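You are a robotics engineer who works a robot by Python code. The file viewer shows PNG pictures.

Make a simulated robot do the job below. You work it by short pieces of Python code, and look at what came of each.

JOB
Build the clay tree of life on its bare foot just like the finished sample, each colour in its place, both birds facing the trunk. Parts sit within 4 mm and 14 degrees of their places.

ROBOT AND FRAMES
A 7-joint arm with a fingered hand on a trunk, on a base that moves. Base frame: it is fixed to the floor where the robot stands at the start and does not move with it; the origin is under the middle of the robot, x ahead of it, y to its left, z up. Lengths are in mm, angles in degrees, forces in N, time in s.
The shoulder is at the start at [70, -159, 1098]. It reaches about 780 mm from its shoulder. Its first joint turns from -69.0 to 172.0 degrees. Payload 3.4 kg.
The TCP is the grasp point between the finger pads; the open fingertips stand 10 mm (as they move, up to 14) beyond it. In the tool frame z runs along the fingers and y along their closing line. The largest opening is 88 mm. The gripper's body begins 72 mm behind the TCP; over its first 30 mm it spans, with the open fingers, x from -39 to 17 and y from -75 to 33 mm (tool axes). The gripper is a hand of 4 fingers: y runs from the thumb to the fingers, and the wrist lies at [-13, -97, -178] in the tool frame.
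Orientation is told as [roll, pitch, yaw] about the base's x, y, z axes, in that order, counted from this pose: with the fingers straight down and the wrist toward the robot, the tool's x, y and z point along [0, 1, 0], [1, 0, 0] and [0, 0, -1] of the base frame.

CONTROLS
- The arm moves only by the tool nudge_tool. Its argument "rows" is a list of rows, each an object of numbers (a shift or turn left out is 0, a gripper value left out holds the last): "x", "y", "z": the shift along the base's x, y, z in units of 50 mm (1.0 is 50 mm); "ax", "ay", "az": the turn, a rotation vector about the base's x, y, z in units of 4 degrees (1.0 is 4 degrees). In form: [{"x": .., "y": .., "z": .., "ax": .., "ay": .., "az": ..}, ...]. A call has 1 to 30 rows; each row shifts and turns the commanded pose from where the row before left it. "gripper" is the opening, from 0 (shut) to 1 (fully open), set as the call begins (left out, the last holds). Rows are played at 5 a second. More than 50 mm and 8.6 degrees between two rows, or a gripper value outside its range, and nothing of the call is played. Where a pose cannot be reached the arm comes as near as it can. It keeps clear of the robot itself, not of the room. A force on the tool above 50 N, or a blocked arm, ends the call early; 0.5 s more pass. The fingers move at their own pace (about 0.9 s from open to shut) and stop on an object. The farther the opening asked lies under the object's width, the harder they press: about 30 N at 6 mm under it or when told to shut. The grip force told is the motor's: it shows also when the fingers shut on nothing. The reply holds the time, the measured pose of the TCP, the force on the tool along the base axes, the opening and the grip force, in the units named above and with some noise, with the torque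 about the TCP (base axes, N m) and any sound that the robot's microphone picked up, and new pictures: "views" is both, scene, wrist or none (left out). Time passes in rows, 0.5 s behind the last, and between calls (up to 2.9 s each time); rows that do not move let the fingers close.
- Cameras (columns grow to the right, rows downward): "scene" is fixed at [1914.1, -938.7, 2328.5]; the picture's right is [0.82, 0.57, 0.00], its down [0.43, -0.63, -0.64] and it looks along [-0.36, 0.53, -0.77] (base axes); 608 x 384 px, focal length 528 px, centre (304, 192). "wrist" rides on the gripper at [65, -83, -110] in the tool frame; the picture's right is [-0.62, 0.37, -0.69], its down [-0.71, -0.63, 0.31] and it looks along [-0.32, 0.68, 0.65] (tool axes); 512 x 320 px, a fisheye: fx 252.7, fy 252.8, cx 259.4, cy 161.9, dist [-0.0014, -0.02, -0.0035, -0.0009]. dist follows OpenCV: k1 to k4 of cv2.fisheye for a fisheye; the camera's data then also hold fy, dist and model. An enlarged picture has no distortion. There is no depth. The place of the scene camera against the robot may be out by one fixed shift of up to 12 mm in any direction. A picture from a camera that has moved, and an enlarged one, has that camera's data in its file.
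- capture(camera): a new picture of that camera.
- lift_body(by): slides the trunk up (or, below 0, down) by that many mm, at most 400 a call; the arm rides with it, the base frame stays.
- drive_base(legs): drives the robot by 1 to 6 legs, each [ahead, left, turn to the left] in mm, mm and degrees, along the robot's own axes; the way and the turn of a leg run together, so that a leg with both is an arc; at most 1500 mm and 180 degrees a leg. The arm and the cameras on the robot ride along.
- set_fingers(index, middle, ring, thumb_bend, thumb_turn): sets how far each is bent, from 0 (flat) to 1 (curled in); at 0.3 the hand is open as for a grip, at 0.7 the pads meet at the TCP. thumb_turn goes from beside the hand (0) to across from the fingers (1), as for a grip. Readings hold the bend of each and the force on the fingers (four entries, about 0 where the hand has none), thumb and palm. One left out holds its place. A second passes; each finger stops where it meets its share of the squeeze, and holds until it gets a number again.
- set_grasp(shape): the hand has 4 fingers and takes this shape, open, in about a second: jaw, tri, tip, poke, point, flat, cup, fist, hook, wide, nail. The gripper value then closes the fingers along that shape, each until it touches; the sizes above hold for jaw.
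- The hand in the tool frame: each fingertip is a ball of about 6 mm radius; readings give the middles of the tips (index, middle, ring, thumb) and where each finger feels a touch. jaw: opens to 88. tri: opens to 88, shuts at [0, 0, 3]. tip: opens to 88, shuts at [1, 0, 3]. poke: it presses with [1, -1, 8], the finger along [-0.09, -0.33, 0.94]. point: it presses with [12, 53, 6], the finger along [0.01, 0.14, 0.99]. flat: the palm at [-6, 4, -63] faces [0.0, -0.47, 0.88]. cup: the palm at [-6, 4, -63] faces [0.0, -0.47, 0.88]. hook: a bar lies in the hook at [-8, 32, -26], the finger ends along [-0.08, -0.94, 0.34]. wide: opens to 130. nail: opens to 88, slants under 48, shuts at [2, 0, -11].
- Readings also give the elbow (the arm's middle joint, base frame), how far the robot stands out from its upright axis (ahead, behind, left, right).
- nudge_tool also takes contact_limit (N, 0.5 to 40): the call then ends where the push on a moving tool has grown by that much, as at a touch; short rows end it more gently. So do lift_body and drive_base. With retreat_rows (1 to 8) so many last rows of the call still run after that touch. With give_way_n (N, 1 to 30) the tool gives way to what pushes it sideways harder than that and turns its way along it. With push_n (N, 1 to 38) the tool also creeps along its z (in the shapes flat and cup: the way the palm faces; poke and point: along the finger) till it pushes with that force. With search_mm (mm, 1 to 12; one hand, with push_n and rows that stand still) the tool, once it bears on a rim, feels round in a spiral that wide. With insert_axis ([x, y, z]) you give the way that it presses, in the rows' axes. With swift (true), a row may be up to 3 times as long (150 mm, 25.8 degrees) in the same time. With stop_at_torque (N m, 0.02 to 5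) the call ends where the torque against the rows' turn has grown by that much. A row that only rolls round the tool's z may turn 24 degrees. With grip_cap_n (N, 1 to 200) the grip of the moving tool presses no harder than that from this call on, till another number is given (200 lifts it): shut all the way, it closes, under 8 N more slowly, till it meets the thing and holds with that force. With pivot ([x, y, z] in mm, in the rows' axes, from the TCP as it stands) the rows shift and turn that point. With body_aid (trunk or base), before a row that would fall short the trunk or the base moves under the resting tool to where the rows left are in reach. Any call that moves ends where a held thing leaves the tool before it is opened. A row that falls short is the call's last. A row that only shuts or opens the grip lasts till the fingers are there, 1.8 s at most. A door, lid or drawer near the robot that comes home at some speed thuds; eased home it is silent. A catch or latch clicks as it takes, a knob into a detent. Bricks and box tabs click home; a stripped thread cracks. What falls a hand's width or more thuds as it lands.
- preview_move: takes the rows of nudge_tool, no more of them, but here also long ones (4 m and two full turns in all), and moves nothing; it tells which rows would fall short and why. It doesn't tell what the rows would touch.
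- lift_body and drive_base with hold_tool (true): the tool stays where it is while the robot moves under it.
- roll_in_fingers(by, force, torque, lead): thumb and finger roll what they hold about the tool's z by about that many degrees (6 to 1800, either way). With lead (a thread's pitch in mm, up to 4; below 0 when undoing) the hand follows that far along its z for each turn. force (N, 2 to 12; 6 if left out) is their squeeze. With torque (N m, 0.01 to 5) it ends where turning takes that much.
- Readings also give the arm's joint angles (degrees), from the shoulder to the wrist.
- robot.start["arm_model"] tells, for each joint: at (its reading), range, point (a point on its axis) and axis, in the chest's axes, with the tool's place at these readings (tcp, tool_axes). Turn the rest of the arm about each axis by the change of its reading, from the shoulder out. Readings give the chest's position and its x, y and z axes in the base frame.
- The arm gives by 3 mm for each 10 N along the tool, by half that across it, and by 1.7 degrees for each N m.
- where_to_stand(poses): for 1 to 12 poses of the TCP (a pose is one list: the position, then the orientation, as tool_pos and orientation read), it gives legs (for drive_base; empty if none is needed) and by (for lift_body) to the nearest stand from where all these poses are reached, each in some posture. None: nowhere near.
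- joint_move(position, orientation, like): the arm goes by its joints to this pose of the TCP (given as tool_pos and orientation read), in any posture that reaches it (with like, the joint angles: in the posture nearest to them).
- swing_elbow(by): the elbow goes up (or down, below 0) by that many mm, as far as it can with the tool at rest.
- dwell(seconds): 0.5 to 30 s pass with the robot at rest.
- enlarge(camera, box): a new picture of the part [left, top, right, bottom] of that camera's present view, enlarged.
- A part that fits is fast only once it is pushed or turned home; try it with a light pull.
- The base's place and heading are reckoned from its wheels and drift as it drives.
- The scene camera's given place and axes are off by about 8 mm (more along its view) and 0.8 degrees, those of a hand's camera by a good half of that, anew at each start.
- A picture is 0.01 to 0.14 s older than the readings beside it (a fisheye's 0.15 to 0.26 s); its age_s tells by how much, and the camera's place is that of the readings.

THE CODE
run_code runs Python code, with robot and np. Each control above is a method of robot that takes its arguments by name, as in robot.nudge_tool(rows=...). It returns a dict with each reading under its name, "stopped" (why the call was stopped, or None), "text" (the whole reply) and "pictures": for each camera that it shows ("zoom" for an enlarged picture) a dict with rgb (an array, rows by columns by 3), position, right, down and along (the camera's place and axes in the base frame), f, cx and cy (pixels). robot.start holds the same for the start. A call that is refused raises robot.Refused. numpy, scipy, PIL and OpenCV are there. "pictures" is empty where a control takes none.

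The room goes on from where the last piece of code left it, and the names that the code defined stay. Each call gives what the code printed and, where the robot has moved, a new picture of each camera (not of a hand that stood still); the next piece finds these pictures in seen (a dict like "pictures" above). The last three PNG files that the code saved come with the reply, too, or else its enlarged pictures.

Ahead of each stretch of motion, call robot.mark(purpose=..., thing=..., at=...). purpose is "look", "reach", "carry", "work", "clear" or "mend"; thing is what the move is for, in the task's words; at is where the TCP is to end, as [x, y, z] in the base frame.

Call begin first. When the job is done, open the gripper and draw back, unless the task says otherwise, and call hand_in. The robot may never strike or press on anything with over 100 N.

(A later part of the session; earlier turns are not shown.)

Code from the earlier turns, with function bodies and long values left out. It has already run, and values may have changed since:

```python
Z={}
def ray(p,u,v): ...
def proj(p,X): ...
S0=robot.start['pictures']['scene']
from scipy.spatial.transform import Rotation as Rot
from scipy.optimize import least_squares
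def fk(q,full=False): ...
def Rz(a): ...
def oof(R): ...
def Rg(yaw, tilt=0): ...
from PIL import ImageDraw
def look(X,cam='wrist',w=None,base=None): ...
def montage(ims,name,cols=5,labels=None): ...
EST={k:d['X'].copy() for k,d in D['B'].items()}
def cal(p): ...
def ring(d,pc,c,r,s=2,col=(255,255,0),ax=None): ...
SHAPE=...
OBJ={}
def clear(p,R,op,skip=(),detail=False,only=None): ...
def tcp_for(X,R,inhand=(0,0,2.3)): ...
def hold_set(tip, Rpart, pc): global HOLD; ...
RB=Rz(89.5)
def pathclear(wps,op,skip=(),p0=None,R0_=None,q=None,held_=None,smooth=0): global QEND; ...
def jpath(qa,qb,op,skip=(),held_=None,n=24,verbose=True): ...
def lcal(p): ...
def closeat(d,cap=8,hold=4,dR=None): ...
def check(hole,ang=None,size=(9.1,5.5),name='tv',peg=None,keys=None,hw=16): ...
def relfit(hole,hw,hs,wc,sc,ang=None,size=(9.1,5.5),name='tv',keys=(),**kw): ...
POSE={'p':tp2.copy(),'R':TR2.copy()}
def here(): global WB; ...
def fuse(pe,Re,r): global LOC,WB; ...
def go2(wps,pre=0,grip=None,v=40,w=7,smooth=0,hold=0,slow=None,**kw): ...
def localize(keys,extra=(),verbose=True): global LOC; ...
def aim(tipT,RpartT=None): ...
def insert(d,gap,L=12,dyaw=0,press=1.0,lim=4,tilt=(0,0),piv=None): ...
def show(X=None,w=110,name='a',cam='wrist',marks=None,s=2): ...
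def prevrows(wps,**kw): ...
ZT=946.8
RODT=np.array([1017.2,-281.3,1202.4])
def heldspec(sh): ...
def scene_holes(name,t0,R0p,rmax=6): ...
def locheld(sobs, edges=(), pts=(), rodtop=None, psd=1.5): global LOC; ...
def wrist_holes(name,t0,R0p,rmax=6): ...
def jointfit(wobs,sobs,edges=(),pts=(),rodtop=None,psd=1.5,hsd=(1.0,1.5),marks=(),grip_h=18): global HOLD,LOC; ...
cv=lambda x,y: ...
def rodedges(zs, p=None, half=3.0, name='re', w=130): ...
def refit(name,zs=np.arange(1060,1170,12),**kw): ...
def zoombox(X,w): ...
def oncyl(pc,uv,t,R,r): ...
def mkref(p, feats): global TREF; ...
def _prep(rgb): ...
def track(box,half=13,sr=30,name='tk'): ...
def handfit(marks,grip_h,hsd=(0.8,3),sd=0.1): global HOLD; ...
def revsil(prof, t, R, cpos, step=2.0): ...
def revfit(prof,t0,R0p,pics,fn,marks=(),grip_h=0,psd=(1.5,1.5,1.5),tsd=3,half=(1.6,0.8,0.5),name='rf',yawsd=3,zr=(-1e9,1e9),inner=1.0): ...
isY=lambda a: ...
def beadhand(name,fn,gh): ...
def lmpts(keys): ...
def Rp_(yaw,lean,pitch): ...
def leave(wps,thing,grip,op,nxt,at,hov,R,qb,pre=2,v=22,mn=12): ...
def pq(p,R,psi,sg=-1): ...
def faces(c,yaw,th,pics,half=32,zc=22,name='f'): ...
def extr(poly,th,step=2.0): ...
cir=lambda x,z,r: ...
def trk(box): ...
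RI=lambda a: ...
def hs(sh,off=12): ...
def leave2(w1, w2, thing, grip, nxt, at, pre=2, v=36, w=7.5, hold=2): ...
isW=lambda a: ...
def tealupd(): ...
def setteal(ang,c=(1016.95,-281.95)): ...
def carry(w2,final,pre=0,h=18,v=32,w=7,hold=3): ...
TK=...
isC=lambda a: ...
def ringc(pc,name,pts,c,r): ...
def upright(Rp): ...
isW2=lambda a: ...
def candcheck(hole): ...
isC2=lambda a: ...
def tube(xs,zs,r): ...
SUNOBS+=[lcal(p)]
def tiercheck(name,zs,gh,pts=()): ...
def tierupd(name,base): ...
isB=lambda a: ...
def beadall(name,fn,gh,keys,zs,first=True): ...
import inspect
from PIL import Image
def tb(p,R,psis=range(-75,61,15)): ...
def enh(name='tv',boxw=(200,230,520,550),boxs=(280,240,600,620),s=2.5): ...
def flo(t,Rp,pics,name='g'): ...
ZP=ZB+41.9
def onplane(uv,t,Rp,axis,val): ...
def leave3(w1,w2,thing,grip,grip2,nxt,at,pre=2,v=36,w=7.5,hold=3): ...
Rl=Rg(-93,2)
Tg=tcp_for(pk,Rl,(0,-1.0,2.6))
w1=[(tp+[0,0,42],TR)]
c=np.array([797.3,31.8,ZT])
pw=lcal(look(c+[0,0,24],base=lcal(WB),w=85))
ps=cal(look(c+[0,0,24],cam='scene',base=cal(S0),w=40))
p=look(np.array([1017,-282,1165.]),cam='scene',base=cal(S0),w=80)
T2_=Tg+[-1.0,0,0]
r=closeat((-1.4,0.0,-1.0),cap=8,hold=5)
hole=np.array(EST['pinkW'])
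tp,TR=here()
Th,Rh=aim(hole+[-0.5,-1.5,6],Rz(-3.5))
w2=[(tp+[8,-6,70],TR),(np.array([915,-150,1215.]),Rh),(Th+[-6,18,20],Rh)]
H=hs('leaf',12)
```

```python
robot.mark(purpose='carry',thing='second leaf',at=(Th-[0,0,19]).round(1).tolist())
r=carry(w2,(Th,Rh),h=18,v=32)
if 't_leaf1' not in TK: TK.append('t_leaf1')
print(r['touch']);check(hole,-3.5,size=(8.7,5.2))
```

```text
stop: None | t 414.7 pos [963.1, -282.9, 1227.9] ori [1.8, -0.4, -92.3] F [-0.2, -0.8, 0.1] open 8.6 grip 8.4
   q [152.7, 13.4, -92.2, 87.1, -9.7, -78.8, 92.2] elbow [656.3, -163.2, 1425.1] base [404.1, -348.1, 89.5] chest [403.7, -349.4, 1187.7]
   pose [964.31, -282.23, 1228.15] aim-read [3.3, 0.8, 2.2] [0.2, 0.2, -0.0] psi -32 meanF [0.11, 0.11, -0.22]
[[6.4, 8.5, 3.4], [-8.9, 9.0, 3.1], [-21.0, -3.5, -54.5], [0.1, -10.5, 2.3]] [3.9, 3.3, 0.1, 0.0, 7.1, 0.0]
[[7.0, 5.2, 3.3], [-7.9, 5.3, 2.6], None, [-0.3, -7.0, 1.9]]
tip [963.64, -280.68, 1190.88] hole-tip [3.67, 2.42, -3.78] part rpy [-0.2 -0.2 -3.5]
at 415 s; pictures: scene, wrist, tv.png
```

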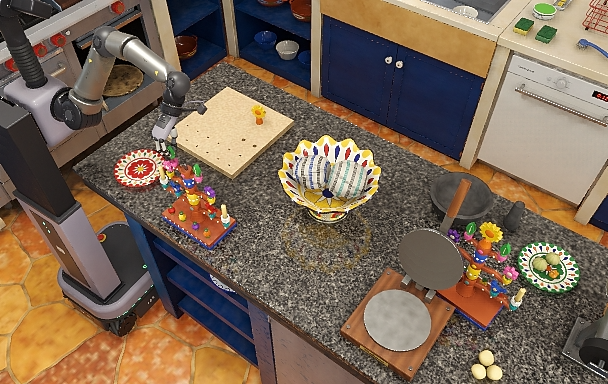

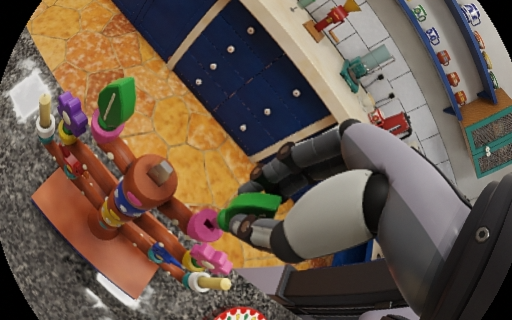

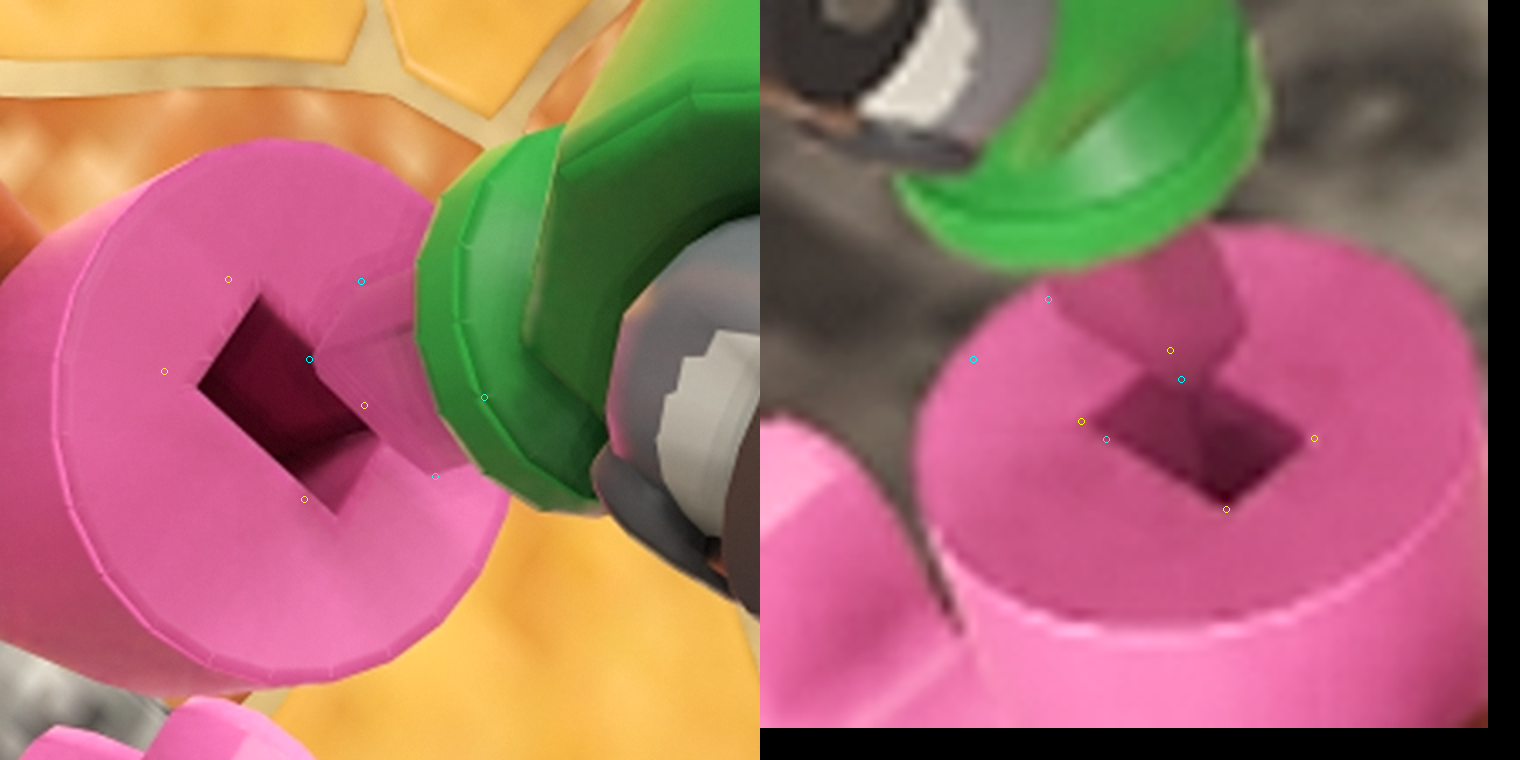

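```python
t,Rp=relfit(hole,dict(SE=(260,293),NE=(197,387),NW=(336,515)),dict(SW=(1088,425),NE=(1310,440),SE=(1228,513)),
  dict(NE=(311,361),SE=(360,284),NW=(434,477)),dict(SW=(1055,310),SE=(1190,398),NE=(1252,335)),ang=-3.5,size=(8.7,5.2),tiltsd=3,yawsd=3,
  wr=[(417,260),(416,335),(440,415),(485,475),(542,511),(441,197)],sr=[(1050,271),(960,252),(1160,245),(1240,185),(900,195),(1270,100)])
```

```text
localize ['SE', 'NE', 'NW'] pose [965.67, -282.14, 1227.51] shift [1.36, 0.09, -0.63] rot [0.01, -0.02, 0.02] res [0.03, 0.04, 0.04]
  scene shift px [1.  2.6]
peg [966.66, -278.57, 1193.76, 3.2, -1.21, -4.07] sd [0.11, 0.1, 0.12, 0.49, 0.49, 1.18] rms 0.86 vs guess [1.65, 2.02, 3.51]
hole-tip [0.64, 0.3, -6.66]
at 415 s; pictures: none, as the robot has not moved
```

```python
LEAF=np.array([(3.6,5),(10.4,14.6),(11.5,23.5),(7.6,35.3),(0,45),(-7.6,35.3),(-11.5,23.5),(-10.4,14.6),(-3.6,5)])
def leafo(t,Rp,name='lf'):
    pw=lcal(look(t+Rp[:,2]*30,base=lcal(WB),w=100));ps=cal(look(t+Rp[:,2]*30,cam='scene',base=cal(S0),w=40));ims=[]
    for pc in(pw,ps):
        s=1.5;im=Image.fromarray(pc['rgb']);im=im.resize((int(im.width*s),int(im.height*s)),Image.LANCZOS);d=ImageDraw.Draw(im)
        for y in(-5.5,5.5):
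            X=np.c_[LEAF[:,0],np.full(len(LEAF),y),12+LEAF[:,1]]@Rp.T+t;d.line([tuple(x) for x in (proj(pc,X)+.5)*s-.5],fill=(255,0,255))
        ring(d,pc,t+Rp[:,2]*12,7.85,s,ax=Rp[:,2]);ims.append(np.array(im))
    montage(ims,name,2)
leafo(t,Rp)
```

```text
at 415 s; pictures: lf.png
```

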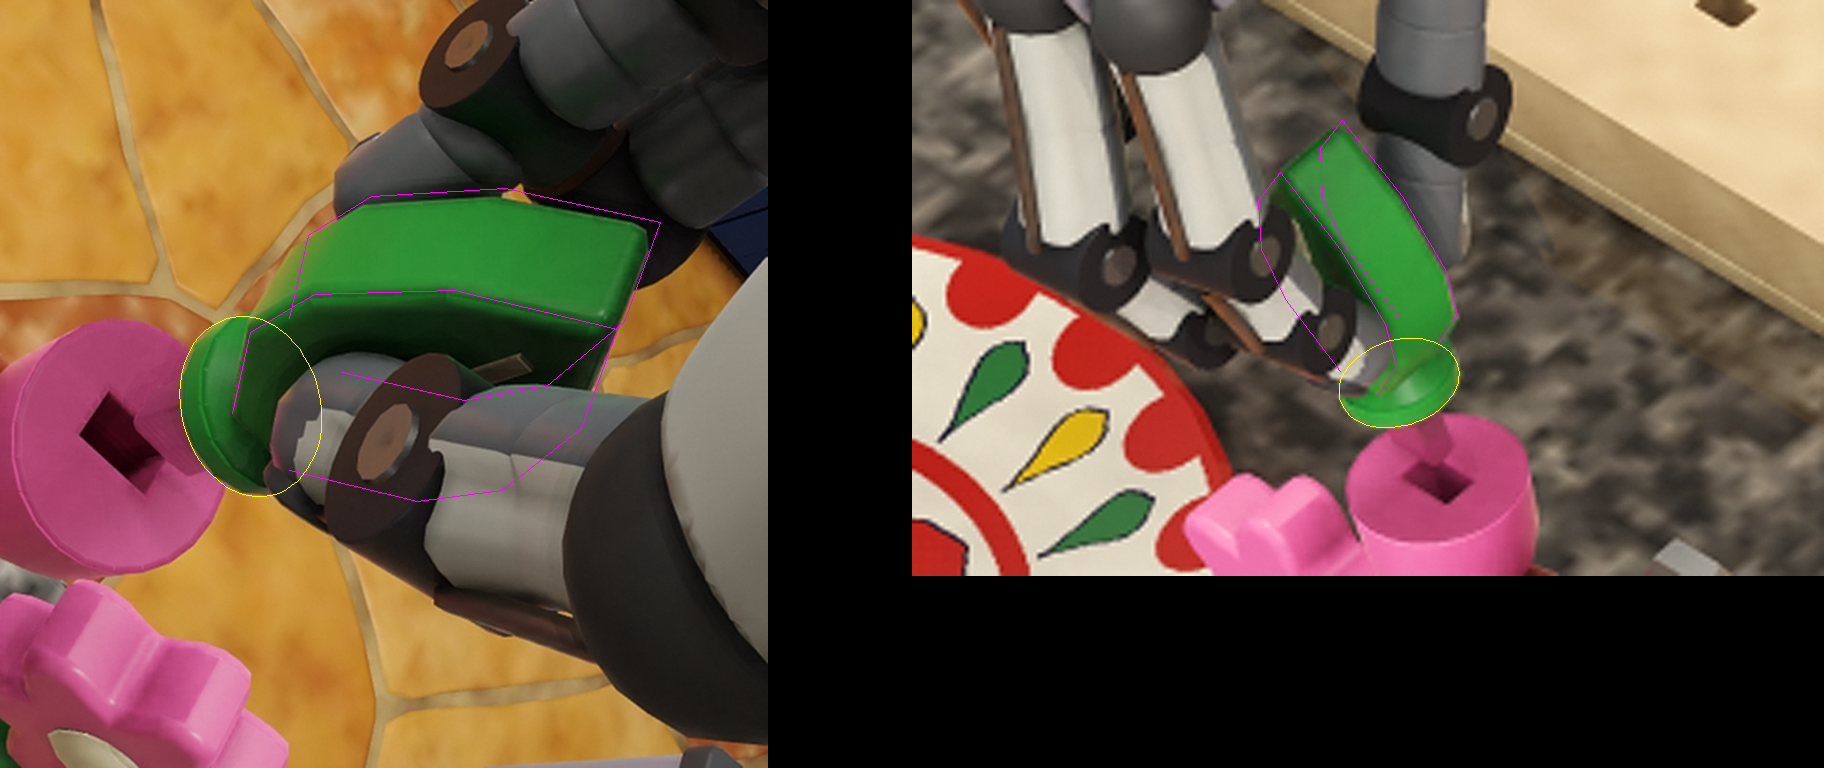

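```python
Th,Rh=aim(hole+[0,0,3.2],Rot.from_euler('xyz',[0.4,-0.2,-3.6],degrees=True).as_matrix());print(Th-here()[0])
r=go2([(Th,Rh)],v=4,hold=3)
check(hole,-3.5,size=(8.7,5.2));enh(boxw=(220,240,500,560),boxs=(240,240,560,560))
```

```text
[ 1.2  2.  -3.3]
stop: None | t 416.0 pos [967.2, -281.2, 1225.6] ori [1.0, -3.1, -91.7] F [0.2, -0.1, -0.4] open 8.5 grip 8.4
   q [150.6, 14.2, -91.4, 86.3, -10.6, -79.3, 92.3] elbow [660.9, -152.2, 1417.2] base [404.1, -348.1, 89.5] chest [403.8, -349.6, 1187.7]
   pose [967.04, -279.9, 1224.98] aim-read [-0.3, -0.6, -1.7] [-0.0, 0.1, -0.0] psi -34 meanF [-0.17, 0.01, 0.25]
tip [967.49, -277.99, 1191.08] hole-tip [-0.19, -0.28, -3.98] part rpy [ 0.4 -0.3 -3.6]
at 416 s; pictures: scene, wrist, tv.png, e.png
```

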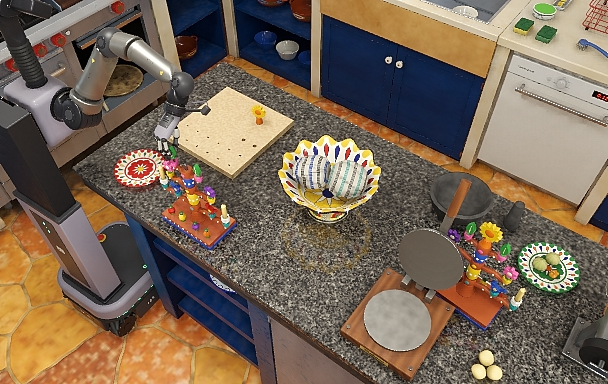

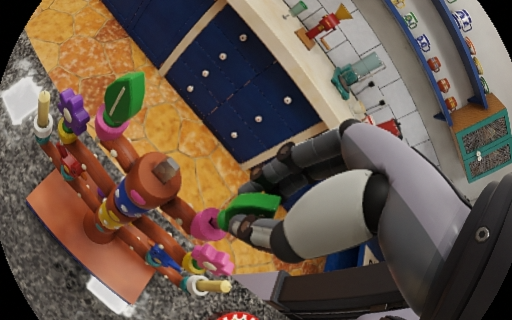

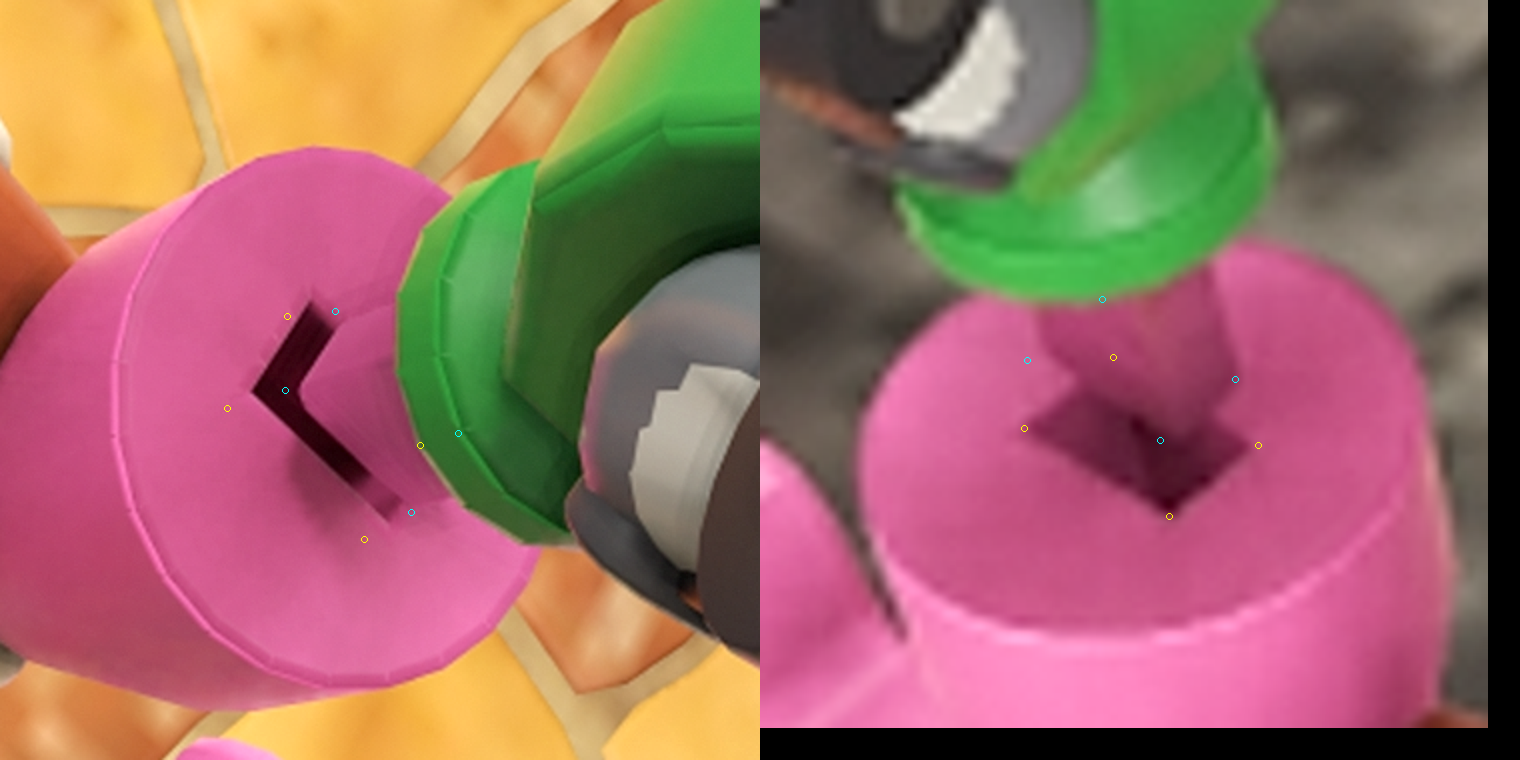

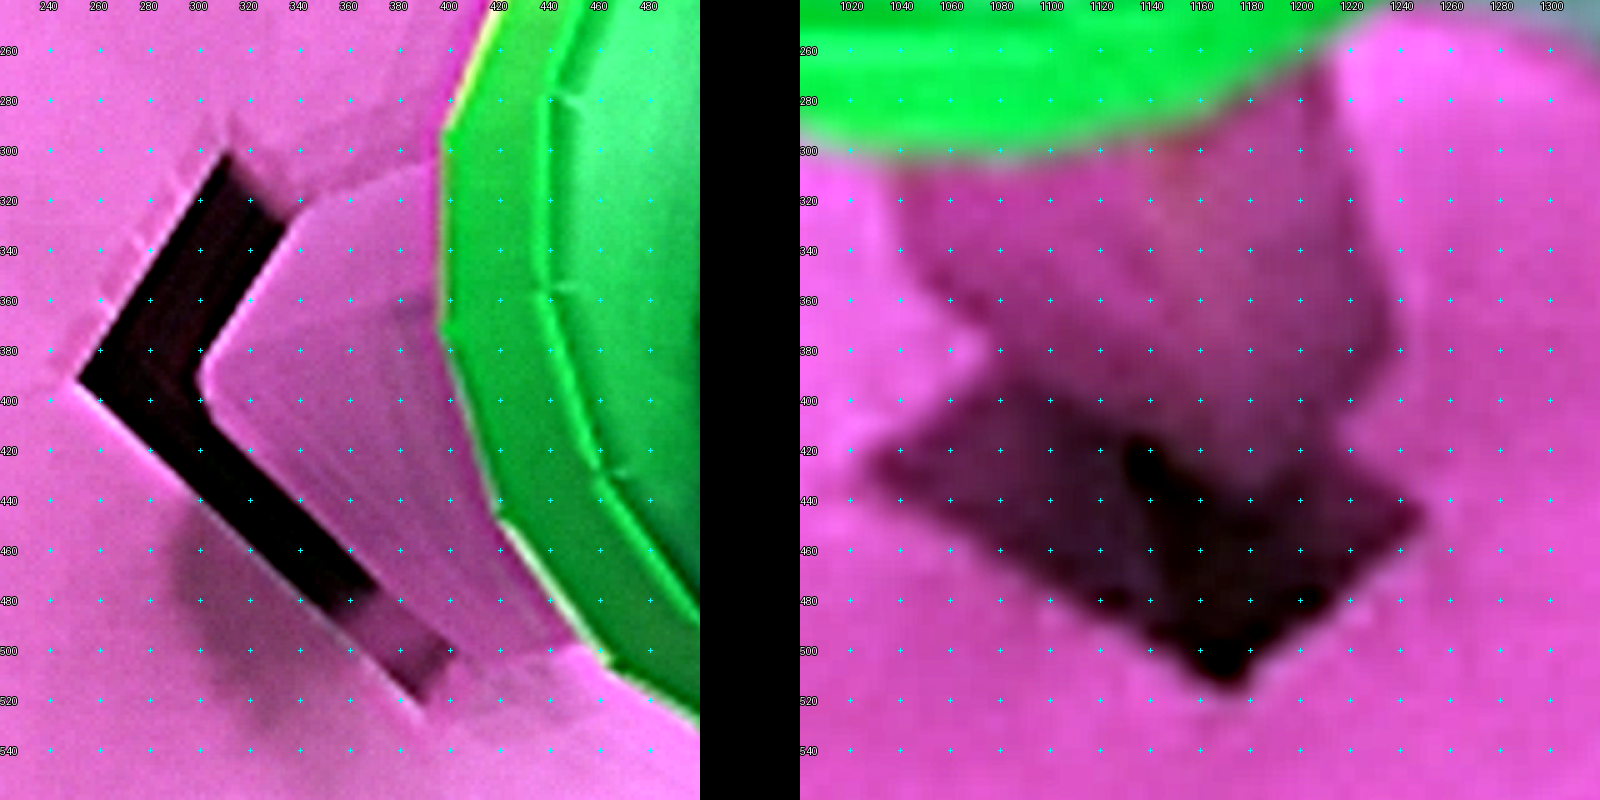

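```python
t,Rp=relfit(hole,dict(SE=(311,300),NE=(250,391),NW=(390,523)),dict(SW=(1023,427),NE=(1253,445),SE=(1171,519)),
  dict(NE=(294,395),SE=(344,317),NW=(418,511)),dict(SW=(1044,353),SE=(1177,443),NE=(1242,378)),ang=-3.5,size=(8.7,5.2),tiltsd=2,yawsd=2,
  wr=[(397,295),(397,372),(419,447),(464,506),(525,545),(423,232)],sr=[(1070,306),(970,288),(1165,287),(1245,230),(905,222),(1279,140)])
```

```text
localize ['SE', 'NE', 'NW'] pose [967.31, -279.0, 1224.23] shift [0.26, 0.9, -0.74] rot [-0.01, -0.02, -0.0] res [0.03, 0.06, 0.09]
  scene shift px [-2.  -0.1]
peg [967.42, -277.14, 1190.44, 0.09, 0.38, -3.87] sd [0.1, 0.1, 0.12, 0.47, 0.48, 1.09] rms 0.44 vs guess [-0.34, -0.06, 0.11]
hole-tip [-0.11, -1.12, -3.34]
at 416 s; pictures: none, as the robot has not moved
```

```python
r=insert((-0.05,-1.0),3.3,L=12,press=1.0,lim=4)
print(r['finger forces']);check(hole,-3.5,size=(8.7,5.2),hw=20)
```

```text
stop: None | t 418.8 pos [966.7, -280.5, 1211.1] ori [1.0, -3.2, -91.8] F [-0.4, -0.1, 0.5] open 8.5 grip 8.4
   q [149.7, 14.4, -90.6, 88.8, -9.9, -76.8, 93.4] elbow [659.4, -149.8, 1413.8] base [404.1, -348.1, 89.5] chest [403.6, -349.5, 1187.7]
   pose [967.08, -279.49, 1208.91] aim-read [0.4, -1.1, -2.2] [-0.0, -0.0, 0.0] psi -34 meanF [0.66, -0.16, 0.76]
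   moved [-0.2, -0.5, -15.3] of [-0.0, -1.0, -16.3]
[3.8, 3.8, 0.0, 0.0, 7.5, 0.0]
tip [967.2, -277.54, 1175.12] hole-tip [0.1, -0.72, 11.98] part rpy [ 0.2  0.4 -3.9]
at 419 s; pictures: scene, wrist, tv.png
```

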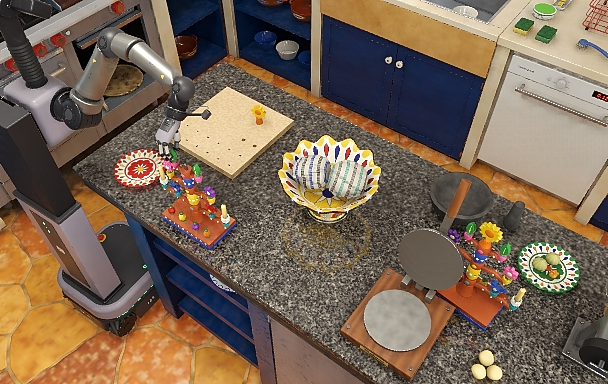

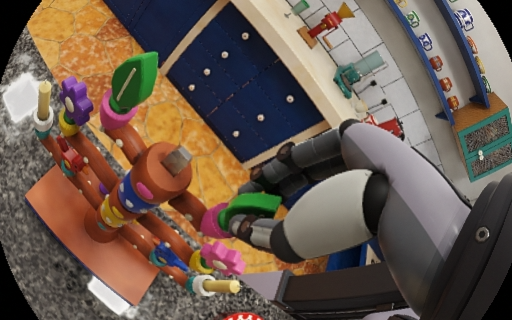

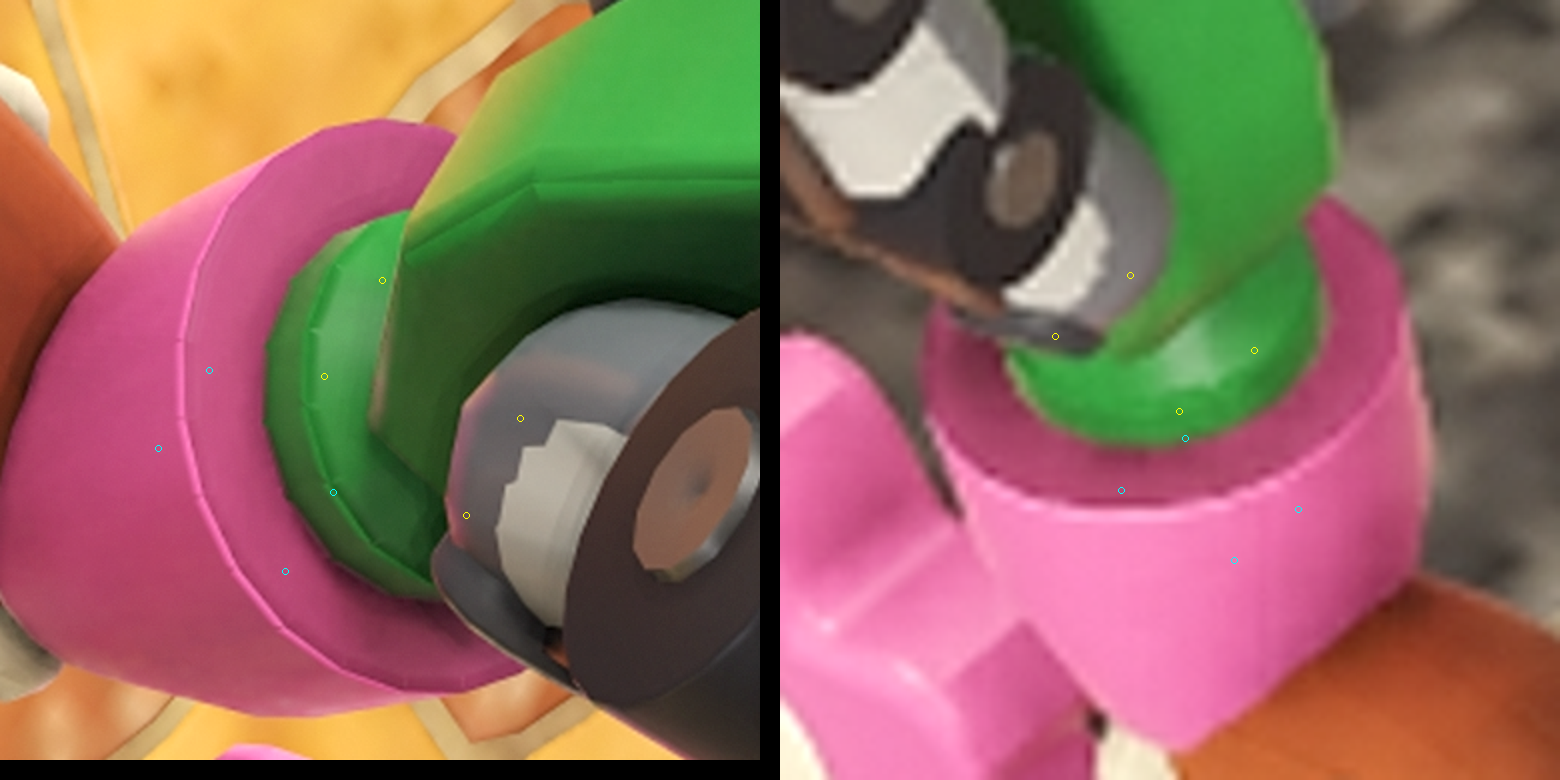

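```python
OBJ['leaf1']=('leaf',hole.copy(),-3.5)
ps=look(np.array([908,205,990.]),cam='scene',base=cal(S0),w=50);Z['sunS2']=ps
pS=robot.enlarge(camera='scene',box=[462,216,522,254])['pictures']['zoom'];Z['sampSun']=pS
montage([ps['rgb'],pS['rgb']],'a',2)
print(len(SUNOBS),[type(x) for x in SUNOBS])
ims=[]
for x in list(SUNOBS)+[Z['sunA'],Z['sunB']]:
    p=x if isinstance(x,dict) else [y for y in x if isinstance(y,dict)][0]
    print(p['position'],p['f'],p['rgb'].shape);ims.append(p['rgb'])
montage(ims,'b',3)
```

```text
2 [<class 'dict'>, <class 'dict'>]
[ 748.4  226.6 1164.1] 1201.2 (512, 512, 3)
[ 756.2  301.2 1160.1] 1109.9 (512, 512, 3)
[ 747.4  227.  1167.5] 1201.2 (512, 512, 3)
[ 755.   303.1 1163.7] 1109.9 (512, 512, 3)
at 419 s; pictures: a.png, b.png
```

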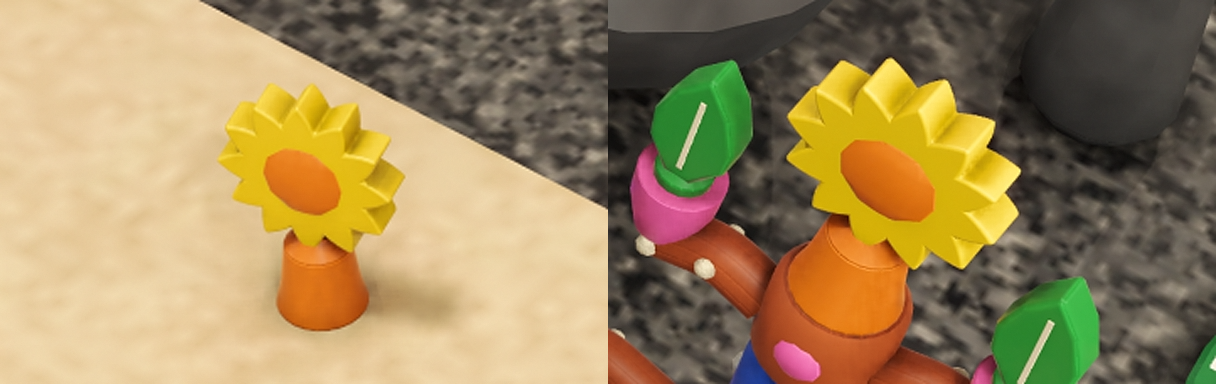

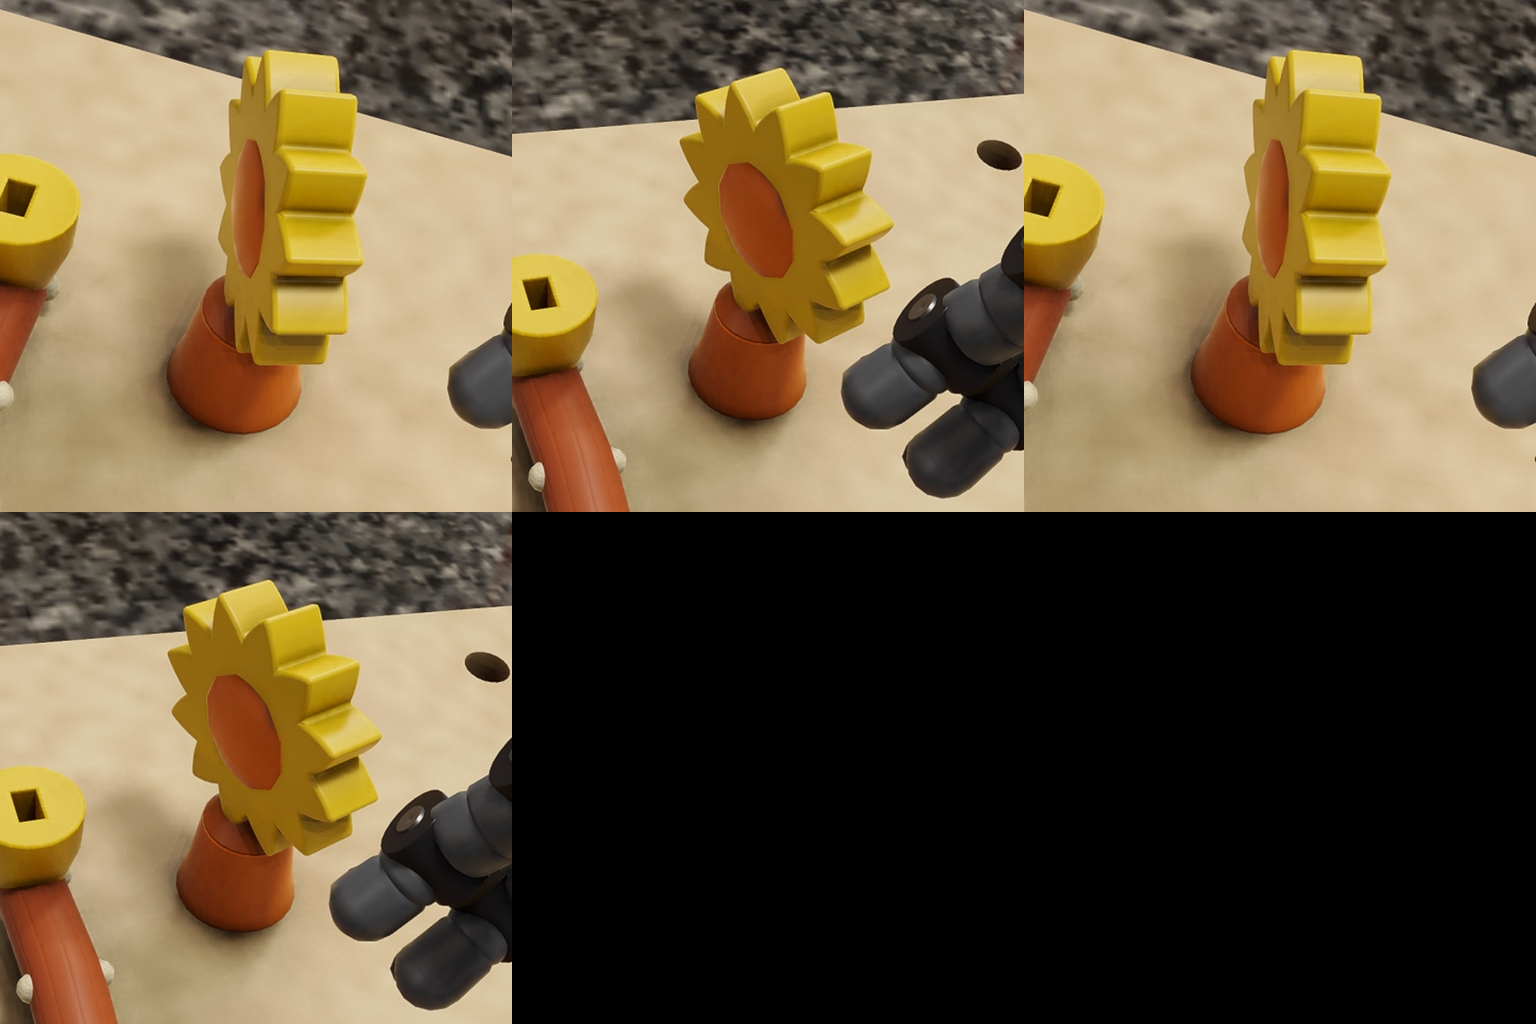

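```python
A_,B_=SUNOBS;Sc=cal(Z['sunS2'])
ringpts=[(A_,[(167,375),(301,378),(235,433),(190,418),(280,420)]),(B_,[(176,372),(294,375),(236,419),(195,406),(278,407)]),(Sc,[(277,300),(369,300),(323,331),(292,322),(355,321)])]
rid=[(A_,[((268,51),(336,56)),((279,92),(356,96)),((284,171),(366,177)),((287,262),(362,265)),((273,333),(347,333))],-1),
     (B_,[((222,83),(271,68)),((266,110),(319,93)),((307,170),(359,148)),((330,249),(380,226)),((329,309),(377,289)),((303,343),(352,320))],-1)]
def sunres(x,k0s):
    c=np.array([x[0],x[1],ZT]);R=Rz(x[2]);out=[]
    for p,C in ringpts:
        for uv in C:
            o,d=ray(p,*uv);X=o+d*(ZT+0.5-o[2])/d[2];out.append((np.linalg.norm(X[:2]-c[:2])-x[6])/0.4)
    for (p,C,s),k0 in zip(rid,k0s):
        for i,(n_,s_) in enumerate(C):
            a=np.radians(x[7]+30*(k0+i))
            for uv,y in((n_,1),(s_,-1)):
                X=c+R@[-x[4]*np.sin(a),y*x[5]/2,x[3]+x[4]*np.cos(a)];o,d=ray(p,*uv);E=X-o;out+=list((E-d*(E@d))/0.4)
    return np.array(out)
best=[]
for ka in(-2,-1,0):
  for kb in(-2,-1,0,1):
    s=least_squares(sunres,[908,205,-4,58,28,12,14.5,0],args=([ka,kb],));best.append((round(s.cost,1),ka,kb,s.x.round(2).tolist()))
for b in sorted(best)[:4]:print(b)
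x=np.array(sorted(best)[0][3]);SUNX=x
faces(np.array([x[0],x[1],ZT]),x[2],x[5],[B_,Sc],half=45,zc=45,name='f1')
```

```text
(np.float64(20.7), -2, -2, [911.85, 205.02, 13.06, 54.81, 29.14, 13.28, 15.01, 30.98])
(np.float64(20.7), -1, -1, [911.85, 205.02, 13.06, 54.81, 29.14, 13.28, 15.01, 0.98])
(np.float64(20.7), 0, 0, [911.85, 205.02, 13.06, 54.81, 29.14, 13.28, 15.01, -29.02])
(np.float64(2069.2), -1, -2, [910.98, 205.31, 10.74, 58.5, 27.7, 12.96, 14.86, 21.49])
at 419 s; pictures: f1.png
```

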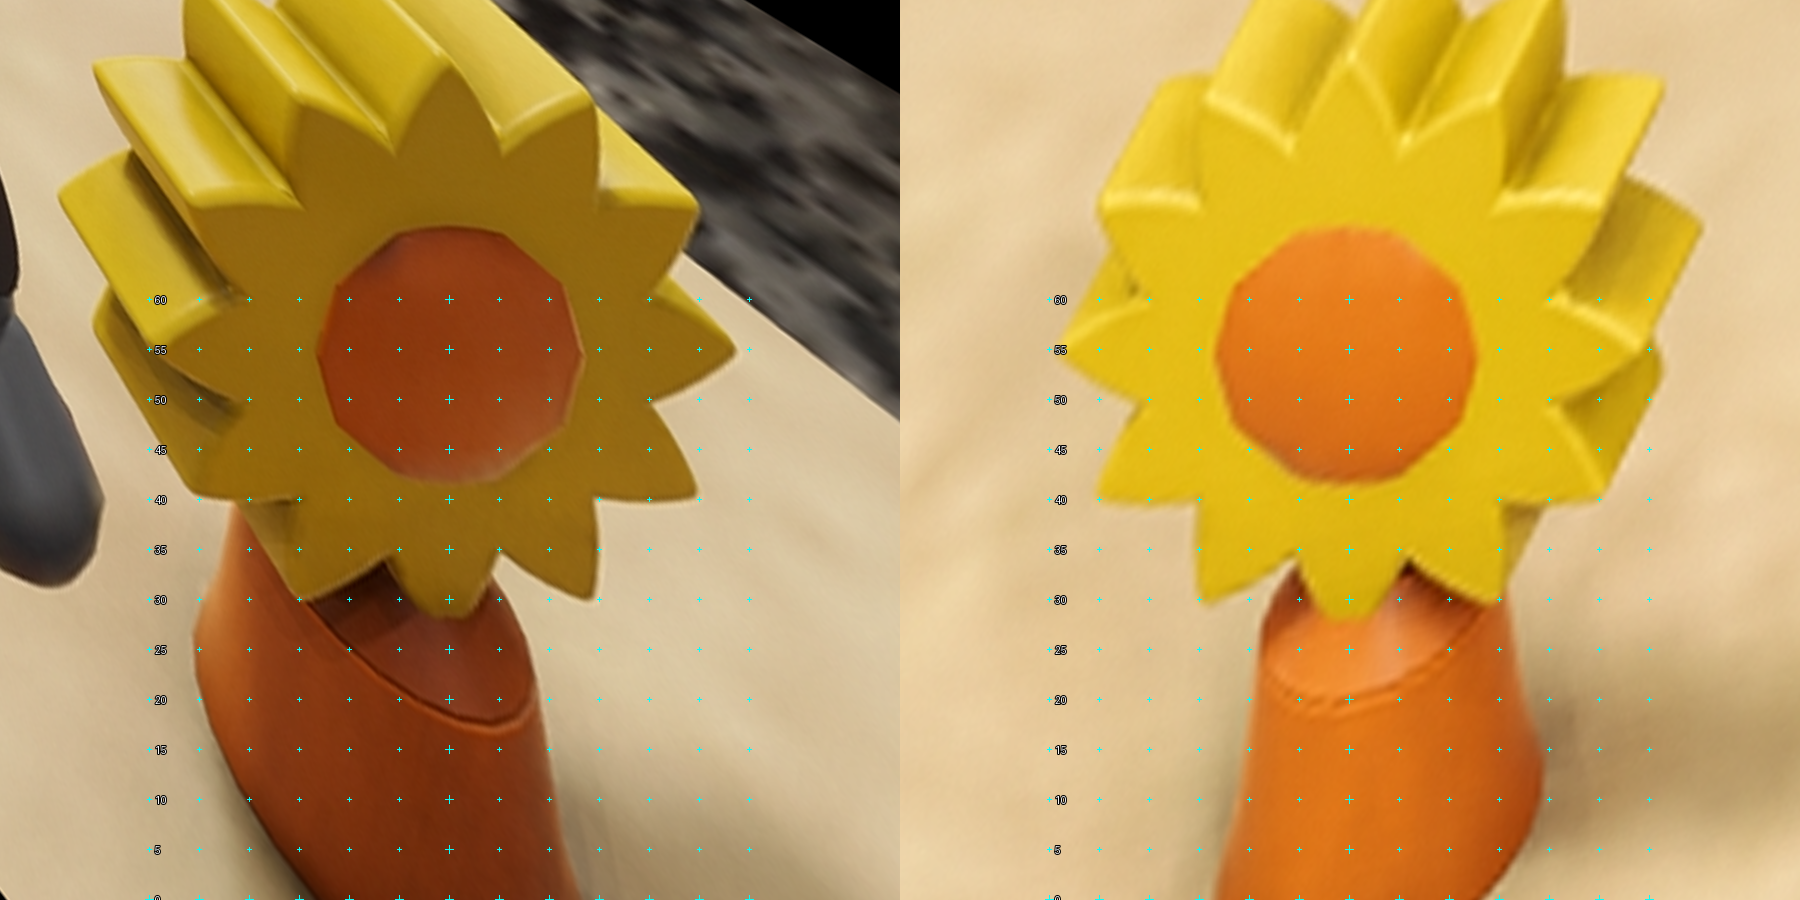

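```python
a=np.radians(np.arange(0,360,5));rr=21.3+7.8*(1-np.abs(((np.degrees(a)+15)%30-15)/15))
pl=[[r*f*np.sin(t_),y,54.8+r*f*np.cos(t_)] for t_,r in zip(a,rr) for y in(-6.6,0,6.6) for f in((1,0.7,0.4) if y else(1,))]
cn=[[r*np.cos(t_),r*np.sin(t_),z] for z,r in[(0,15),(3,15),(8,13.5),(16,12),(24,11),(28,7)] for t_ in a[::4]]
SHAPE['sun']=np.array(pl+cn);OBJ['sun']=('sun',np.array([911.85,205.0,ZT]),13.06)
ZS=ZP+30;GH=56
pk=np.array([911.85,205.0,ZT+GH]);pls=np.array([1017.15,-281.35,ZS+GH]);sv=OBJ['sun']
f=lambda X,R:sorted([(m,psi,q) for psi,q,m in tb(X,R) if q[5]<0 and q[0]>60],reverse=True)[:1]
for y,lns in((103,(-25,-15,-5,5)),(-77,(15,25,35))):
  for ln in lns:
    R1=Rg(y,ln);R2=Rg(y-16.5,ln);a_=tcp_for(pk,R1,(0,-1,2.6));b_=tcp_for(pls,R2,(0,-1,2.6))
    c1=clear(a_,R1,14,['tray'],detail=False)
    c2=clear(b_,R2,30,['sun'],detail=True)
    print(y,ln,c1,{k:float(v) for k,v in c2.items()},'\n    pick',f(a_,R1),f(a_+[0,0,45],R1),'\n    place',f(b_,R2),f(b_+[0,0,50],R2))
```

```text
103 -25 (np.float64(1.1), 'sun') {'foot': 30.9, 'leaf1': 36.4, 'leaf2': 38.7, 'pink': 47.6} 
    pick [(41, -15, [128, 22, -35, 75, 78, -27, -120])] [(36, -15, [133, 20, -38, 75, 69, -29, -110])] 
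    place [(17, -45, [153, 29, -124, 88, 81, -94, -137])] [(14, -45, [156, 28, -128, 79, 80, -98, -130])]
103 -15 (np.float64(1.1), 'sun') {'foot': 31.9, 'leaf1': 36.4, 'leaf2': 37.9, 'pink': 48.7} 
    pick [(44, -15, [126, 26, -35, 66, 65, -38, -102])] [(41, -30, [124, 18, -48, 65, 75, -48, -100])] 
    place [(14, -45, [156, 34, -125, 77, 77, -100, -127])] [(10, -45, [160, 33, -129, 67, 77, -105, -119])]
103 -5 (np.float64(1.0), 'sun') {'foot': 32.3, 'leaf1': 36.7, 'leaf2': 37.1, 'pink': 49.9} 
    pick [(38, 60, [120, 64, 36, 53, -40, -45, -47])] [(37, 60, [128, 62, 30, 52, -39, -50, -45])] 
    place [(8, -45, [160, 39, -126, 66, 74, -107, -116])] []
103 5 (np.float64(1.0), 'sun') {'foot': 32.3, 'leaf2': 36.6, 'leaf1': 37.3, 'pink': 49.9} 
    pick [(18, 60, [105, 59, 48, 34, -29, -60, -53])] [(17, 60, [112, 57, 43, 33, -29, -64, -51])] 
    place [] []
-77 15 (np.float64(1.1), 'sun') {'leaf1': 31.1, 'foot': 31.5, 'leaf2': 38.0, 'pink': 48.7} 
    pick [] [] 
    place [(36, -60, [133, 20, -107, 82, 17, -72, 82])] [(32, -60, [138, 21, -111, 72, 15, -80, 81])]
-77 25 (np.float64(1.1), 'sun') {'leaf1': 23.7, 'foot': 30.4, 'leaf2': 38.8, 'pink': 47.5} 
    pick [] [] 
    place [(37, -60, [132, 14, -106, 92, 18, -60, 88])] [(34, -60, [135, 15, -110, 83, 15, -68, 86])]
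-77 35 (np.float64(1.0), 'sun') {'leaf1': 16.2, 'foot': 29.5, 'leaf2': 39.8, 'pink': 46.5} 
    pick [] [] 
    place [(35, -75, [119, 12, -111, 101, 36, -54, 81])] [(31, -60, [134, 9, -109, 93, 15, -56, 92])]
at 419 s; pictures: none, as the robot has not moved
```

```python
tp,TR=here()
for ln in(-22,-28):
    Rs=Rg(103.5,ln);Tg=tcp_for(pk,Rs,(0,-1.2,2.6));hov=Tg+[0,0,48]
    print(ln,[x for x in tb(hov,Rs,range(-60,16,15)) if x[1][5]<0],'\n',[x for x in tb(Tg,Rs,range(-60,16,15)) if x[1][5]<0])
    wp=[(tp+[0,0,42],TR),(tp+[-4,50,58],TR)]
    pathclear(wp,29);q1=QEND.copy();qb=pq(hov,Rs,-30);jpath(q1,qb,30)
    R2=Rg(87,ln);Th=tcp_for(np.array([1017.2,-281.3,RODT[2]+14+GH]),R2,(0,-1.2,2.6))
    Hs=('sun',Rs.T@(OBJ['sun'][1]-Tg),Rs.T@Rz(13.06))
    w2=[(Tg+[0,0,18],Rs),(Tg+[4,-12,70],Rs),(np.array([975,-90,1265.]),R2),(Th+[-4,22,14],R2),(Th,R2),(Th-[0,0,34],R2)]
    pathclear(w2,14,skip=['sun','tray'],p0=Tg,R0_=Rs,q=pq(Tg,Rs,-30),held_=Hs)
    print([x for x in tb(Th,R2,range(-75,-14,10)) if x[1][5]<0])
```

```text
-22 [(-60, [111, 5, -69, 72, 104, -59, -108], 28), (-45, [119, 9, -59, 72, 93, -50, -110], 32), (-30, [126, 15, -48, 72, 80, -42, -109], 37), (-15, [133, 21, -38, 72, 65, -33, -105], 37), (0, [138, 29, -28, 72, 43, -26, -95], 31), (15, [143, 37, -19, 72, 14, -22, -76], 27)] 
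 [(-60, [106, 6, -66, 73, 110, -56, -113], 29), (-45, [114, 11, -55, 73, 99, -48, -116], 33), (-30, [121, 16, -45, 73, 87, -39, -117], 39), (-15, [128, 23, -35, 73, 73, -30, -114], 42), (0, [133, 31, -26, 73, 53, -23, -105], 37), (15, [137, 40, -16, 73, 21, -17, -85], 33)]
hand [(7.2, 'leaf1', [967.0, -279.0, 1236.0]), (8.4, 'leaf1', [967.0, -279.0, 1222.0])] 
arm (144, 'leaf1', [967.0, -279.0, 1222.0]) margin (20, np.float64(0.0)) maxerr 0.0 end q [146.  14. -91.  75.  -6. -91.  91.] psi -41
joint path: hand (17.5, 'sun', [913.0, 192.0, 1059.0]) arm (171, 'sun') held None dev 18 zmin 1053 zmax 1267 max tilt 26 dq [ -20.    1.   43.   -3.   86.   49. -200.]
Traceback (most recent call last):
  File "code271", line 10, in <module>
    pathclear(w2,14,skip=['sun','tray'],p0=Tg,R0_=Rs,q=pq(Tg,Rs,-30),held_=Hs)
    ~~~~~~~~~^^^^^^^^^^^^^^^^^^^^^^^^^^^^^^^^^^^^^^^^^^^^^^^^^^^^^^^^^^^^^^^^^
  File "code50", line 25, in pathclear
    c=clear(p,R,op,skip);out.append((float(c[0]),c[1],p.round().tolist()))
  File "code28", line 48, in clear
    k=min(out,key=out.get)
ValueError: min() iterable argument is empty
at 419 s; pictures: none, as the robot has not moved
```

```python
_src=inspect.getsource(clear).replace("out={};C=handcaps(op)","out={'free':300.};C=handcaps(op)");exec(_src)
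for ln in(-22,-28):
    Rs=Rg(103.5,ln);Tg=tcp_for(pk,Rs,(0,-1.2,2.6));hov=Tg+[0,0,48]
    wp=[(tp+[0,0,42],TR),(tp+[-4,50,58],TR)]
    qb=pq(hov,Rs,-30);jpath(q1,qb,30)
    R2=Rg(87,ln);Th=tcp_for(np.array([1017.2,-281.3,RODT[2]+14+GH]),R2,(0,-1.2,2.6))
    Hs=('sun',Rs.T@(OBJ['sun'][1]-Tg),Rs.T@Rz(13.06))
    w2=[(Tg+[0,0,18],Rs),(Tg+[4,-12,70],Rs),(np.array([975,-90,1265.]),R2),(Th+[-4,22,14],R2),(Th,R2),(Th-[0,0,34],R2)]
    pathclear(w2,14,skip=['sun','tray'],p0=Tg,R0_=Rs,q=pq(Tg,Rs,-30),held_=Hs)
    print([x for x in tb(Th,R2,range(-75,-14,10)) if x[1][5]<0])
```

```text
joint path: hand (17.5, 'sun', [913.0, 192.0, 1059.0]) arm (171, 'sun') held None dev 18 zmin 1053 zmax 1267 max tilt 26 dq [ -20.    1.   43.   -3.   86.   49. -200.]
hand [(27.3, 'foot', [1016.0, -280.0, 1241.0]), (40.4, 'leaf1', [1016.0, -280.0, 1255.0])] 
arm (152, 'leaf1', [1016.0, -280.0, 1241.0]) margin (0, np.float64(0.0)) maxerr 0.0 end q [ 169.   23. -115.   84.   63.  -82. -130.] psi -22
held [(1.1, 'pink', [1016.0, -280.0, 1241.0]), (6.5, 'foot', [1016.0, -280.0, 1255.0])]
[(-55, [150, 34, -132, 78, 87, -105, -130], 10), (-45, [156, 30, -127, 78, 79, -99, -129], 14), (-35, [162, 26, -122, 78, 71, -93, -128], 8)]
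joint path: hand (17.4, 'sun', [910.0, 206.0, 1053.0]) arm (169, 'sun') held None dev 16 zmin 1053 zmax 1267 max tilt 28 dq [ -19.   -2.   44.    3.   93.   55. -210.]
hand [(26.6, 'foot', [1016.0, -280.0, 1241.0]), (39.9, 'foot', [1016.0, -280.0, 1255.0])] 
arm (148, 'leaf1', [1016.0, -280.0, 1241.0]) margin (0, np.float64(0.0)) maxerr 0.0 end q [ 169.   19. -114.   90.   65.  -76. -136.] psi -21
held [(1.1, 'pink', [1016.0, -280.0, 1241.0]), (6.5, 'foot', [1016.0, -280.0, 1255.0])]
[(-65, [142, 36, -135, 85, 97, -108, -136], 6), (-55, [148, 31, -131, 85, 89, -102, -136], 13), (-45, [154, 27, -127, 85, 82, -95, -136], 16), (-35, [160, 23, -122, 85, 74, -89, -134], 9)]
at 419 s; pictures: none, as the robot has not moved
```

```python
ln=-26;Rs=Rg(103.5,ln);Tg=tcp_for(pk,Rs,(0,-1.2,2.6));hov=Tg+[0,0,50]
R2=Rg(87,ln);Th=tcp_for(np.array([1017.2,-281.3,RODT[2]+14+GH]),R2,(0,-1.2,2.6))
Hs=('sun',Rs.T@(OBJ['sun'][1]-Tg),Rs.T@Rz(13.06))
for psi in(-45,-60):
    print('psi',psi);jpath(q1,pq(hov,Rs,psi),30)
    w2=[(Tg+[0,0,18],Rs),(Tg+[4,-12,70],Rs),(np.array([975,-90,1265.]),R2),(Th+[-4,22,14],R2),(Th,R2)]
    pathclear(w2,14,skip=['sun','tray'],p0=Tg,R0_=Rs,q=pq(Tg,Rs,psi),held_=Hs)
    qa=pq(Tg+[0,0,50],Rs,psi);qe=pq(Th+[0,10,25],R2,-45);jpath(qa,qe,14,skip=['sun'],held_=Hs)
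    print('tilt of sun',[round(float(np.degrees(np.arccos((RB@fk(qa+(qe-qa)*a)[1]@Hs[2])[2,2])))) for a in np.linspace(0,1,9)])
```

```text
psi -45
joint path: hand (19.0, 'sun', [910.0, 206.0, 1055.0]) arm (172, 'sun') held None dev 10 zmin 1055 zmax 1267 max tilt 26 dq [ -26.   -7.   33.    1.  102.   44. -206.]
hand [(51.8, 'leaf1', [1016.0, -280.0, 1275.0]), (57.5, 'leaf1', [1014.0, -269.0, 1282.0])] 
arm (167, 'leaf1', [988.0, -151.0, 1274.0]) margin (3, np.float64(0.0)) maxerr 0.0 end q [ 167.   21. -117.   83.   65.  -84. -130.] psi -25
held [(14.7, 'foot', [1016.0, -280.0, 1275.0]), (19.7, 'foot', [1014.0, -269.0, 1282.0])]
joint path: hand (71.9, 'leaf1', [1016.0, -270.0, 1300.0]) arm (165, 'leaf1') held (35, 'leaf1') dev 97 zmin 1055 zmax 1300 max tilt 33 dq [ 36.  20. -69.   3. -16. -51. -13.]
code273:9: RuntimeWarning: invalid value encountered in arccos
  print('tilt of sun',[round(float(np.degrees(np.arccos((RB@fk(qa+(qe-qa)*a)[1]@Hs[2])[2,2])))) for a in np.linspace(0,1,9)])
Traceback (most recent call last):
  File "code273", line 9, in <module>
    print('tilt of sun',[round(float(np.degrees(np.arccos((RB@fk(qa+(qe-qa)*a)[1]@Hs[2])[2,2])))) for a in np.linspace(0,1,9)])
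                         ~~~~~^^^^^^^^^^^^^^^^^^^^^^^^^^^^^^^^^^^^^^^^^^^^^^^^^^^^^^^^^^^^^^^^^^^
ValueError: cannot convert float NaN to integer
at 419 s; pictures: none, as the robot has not moved
```

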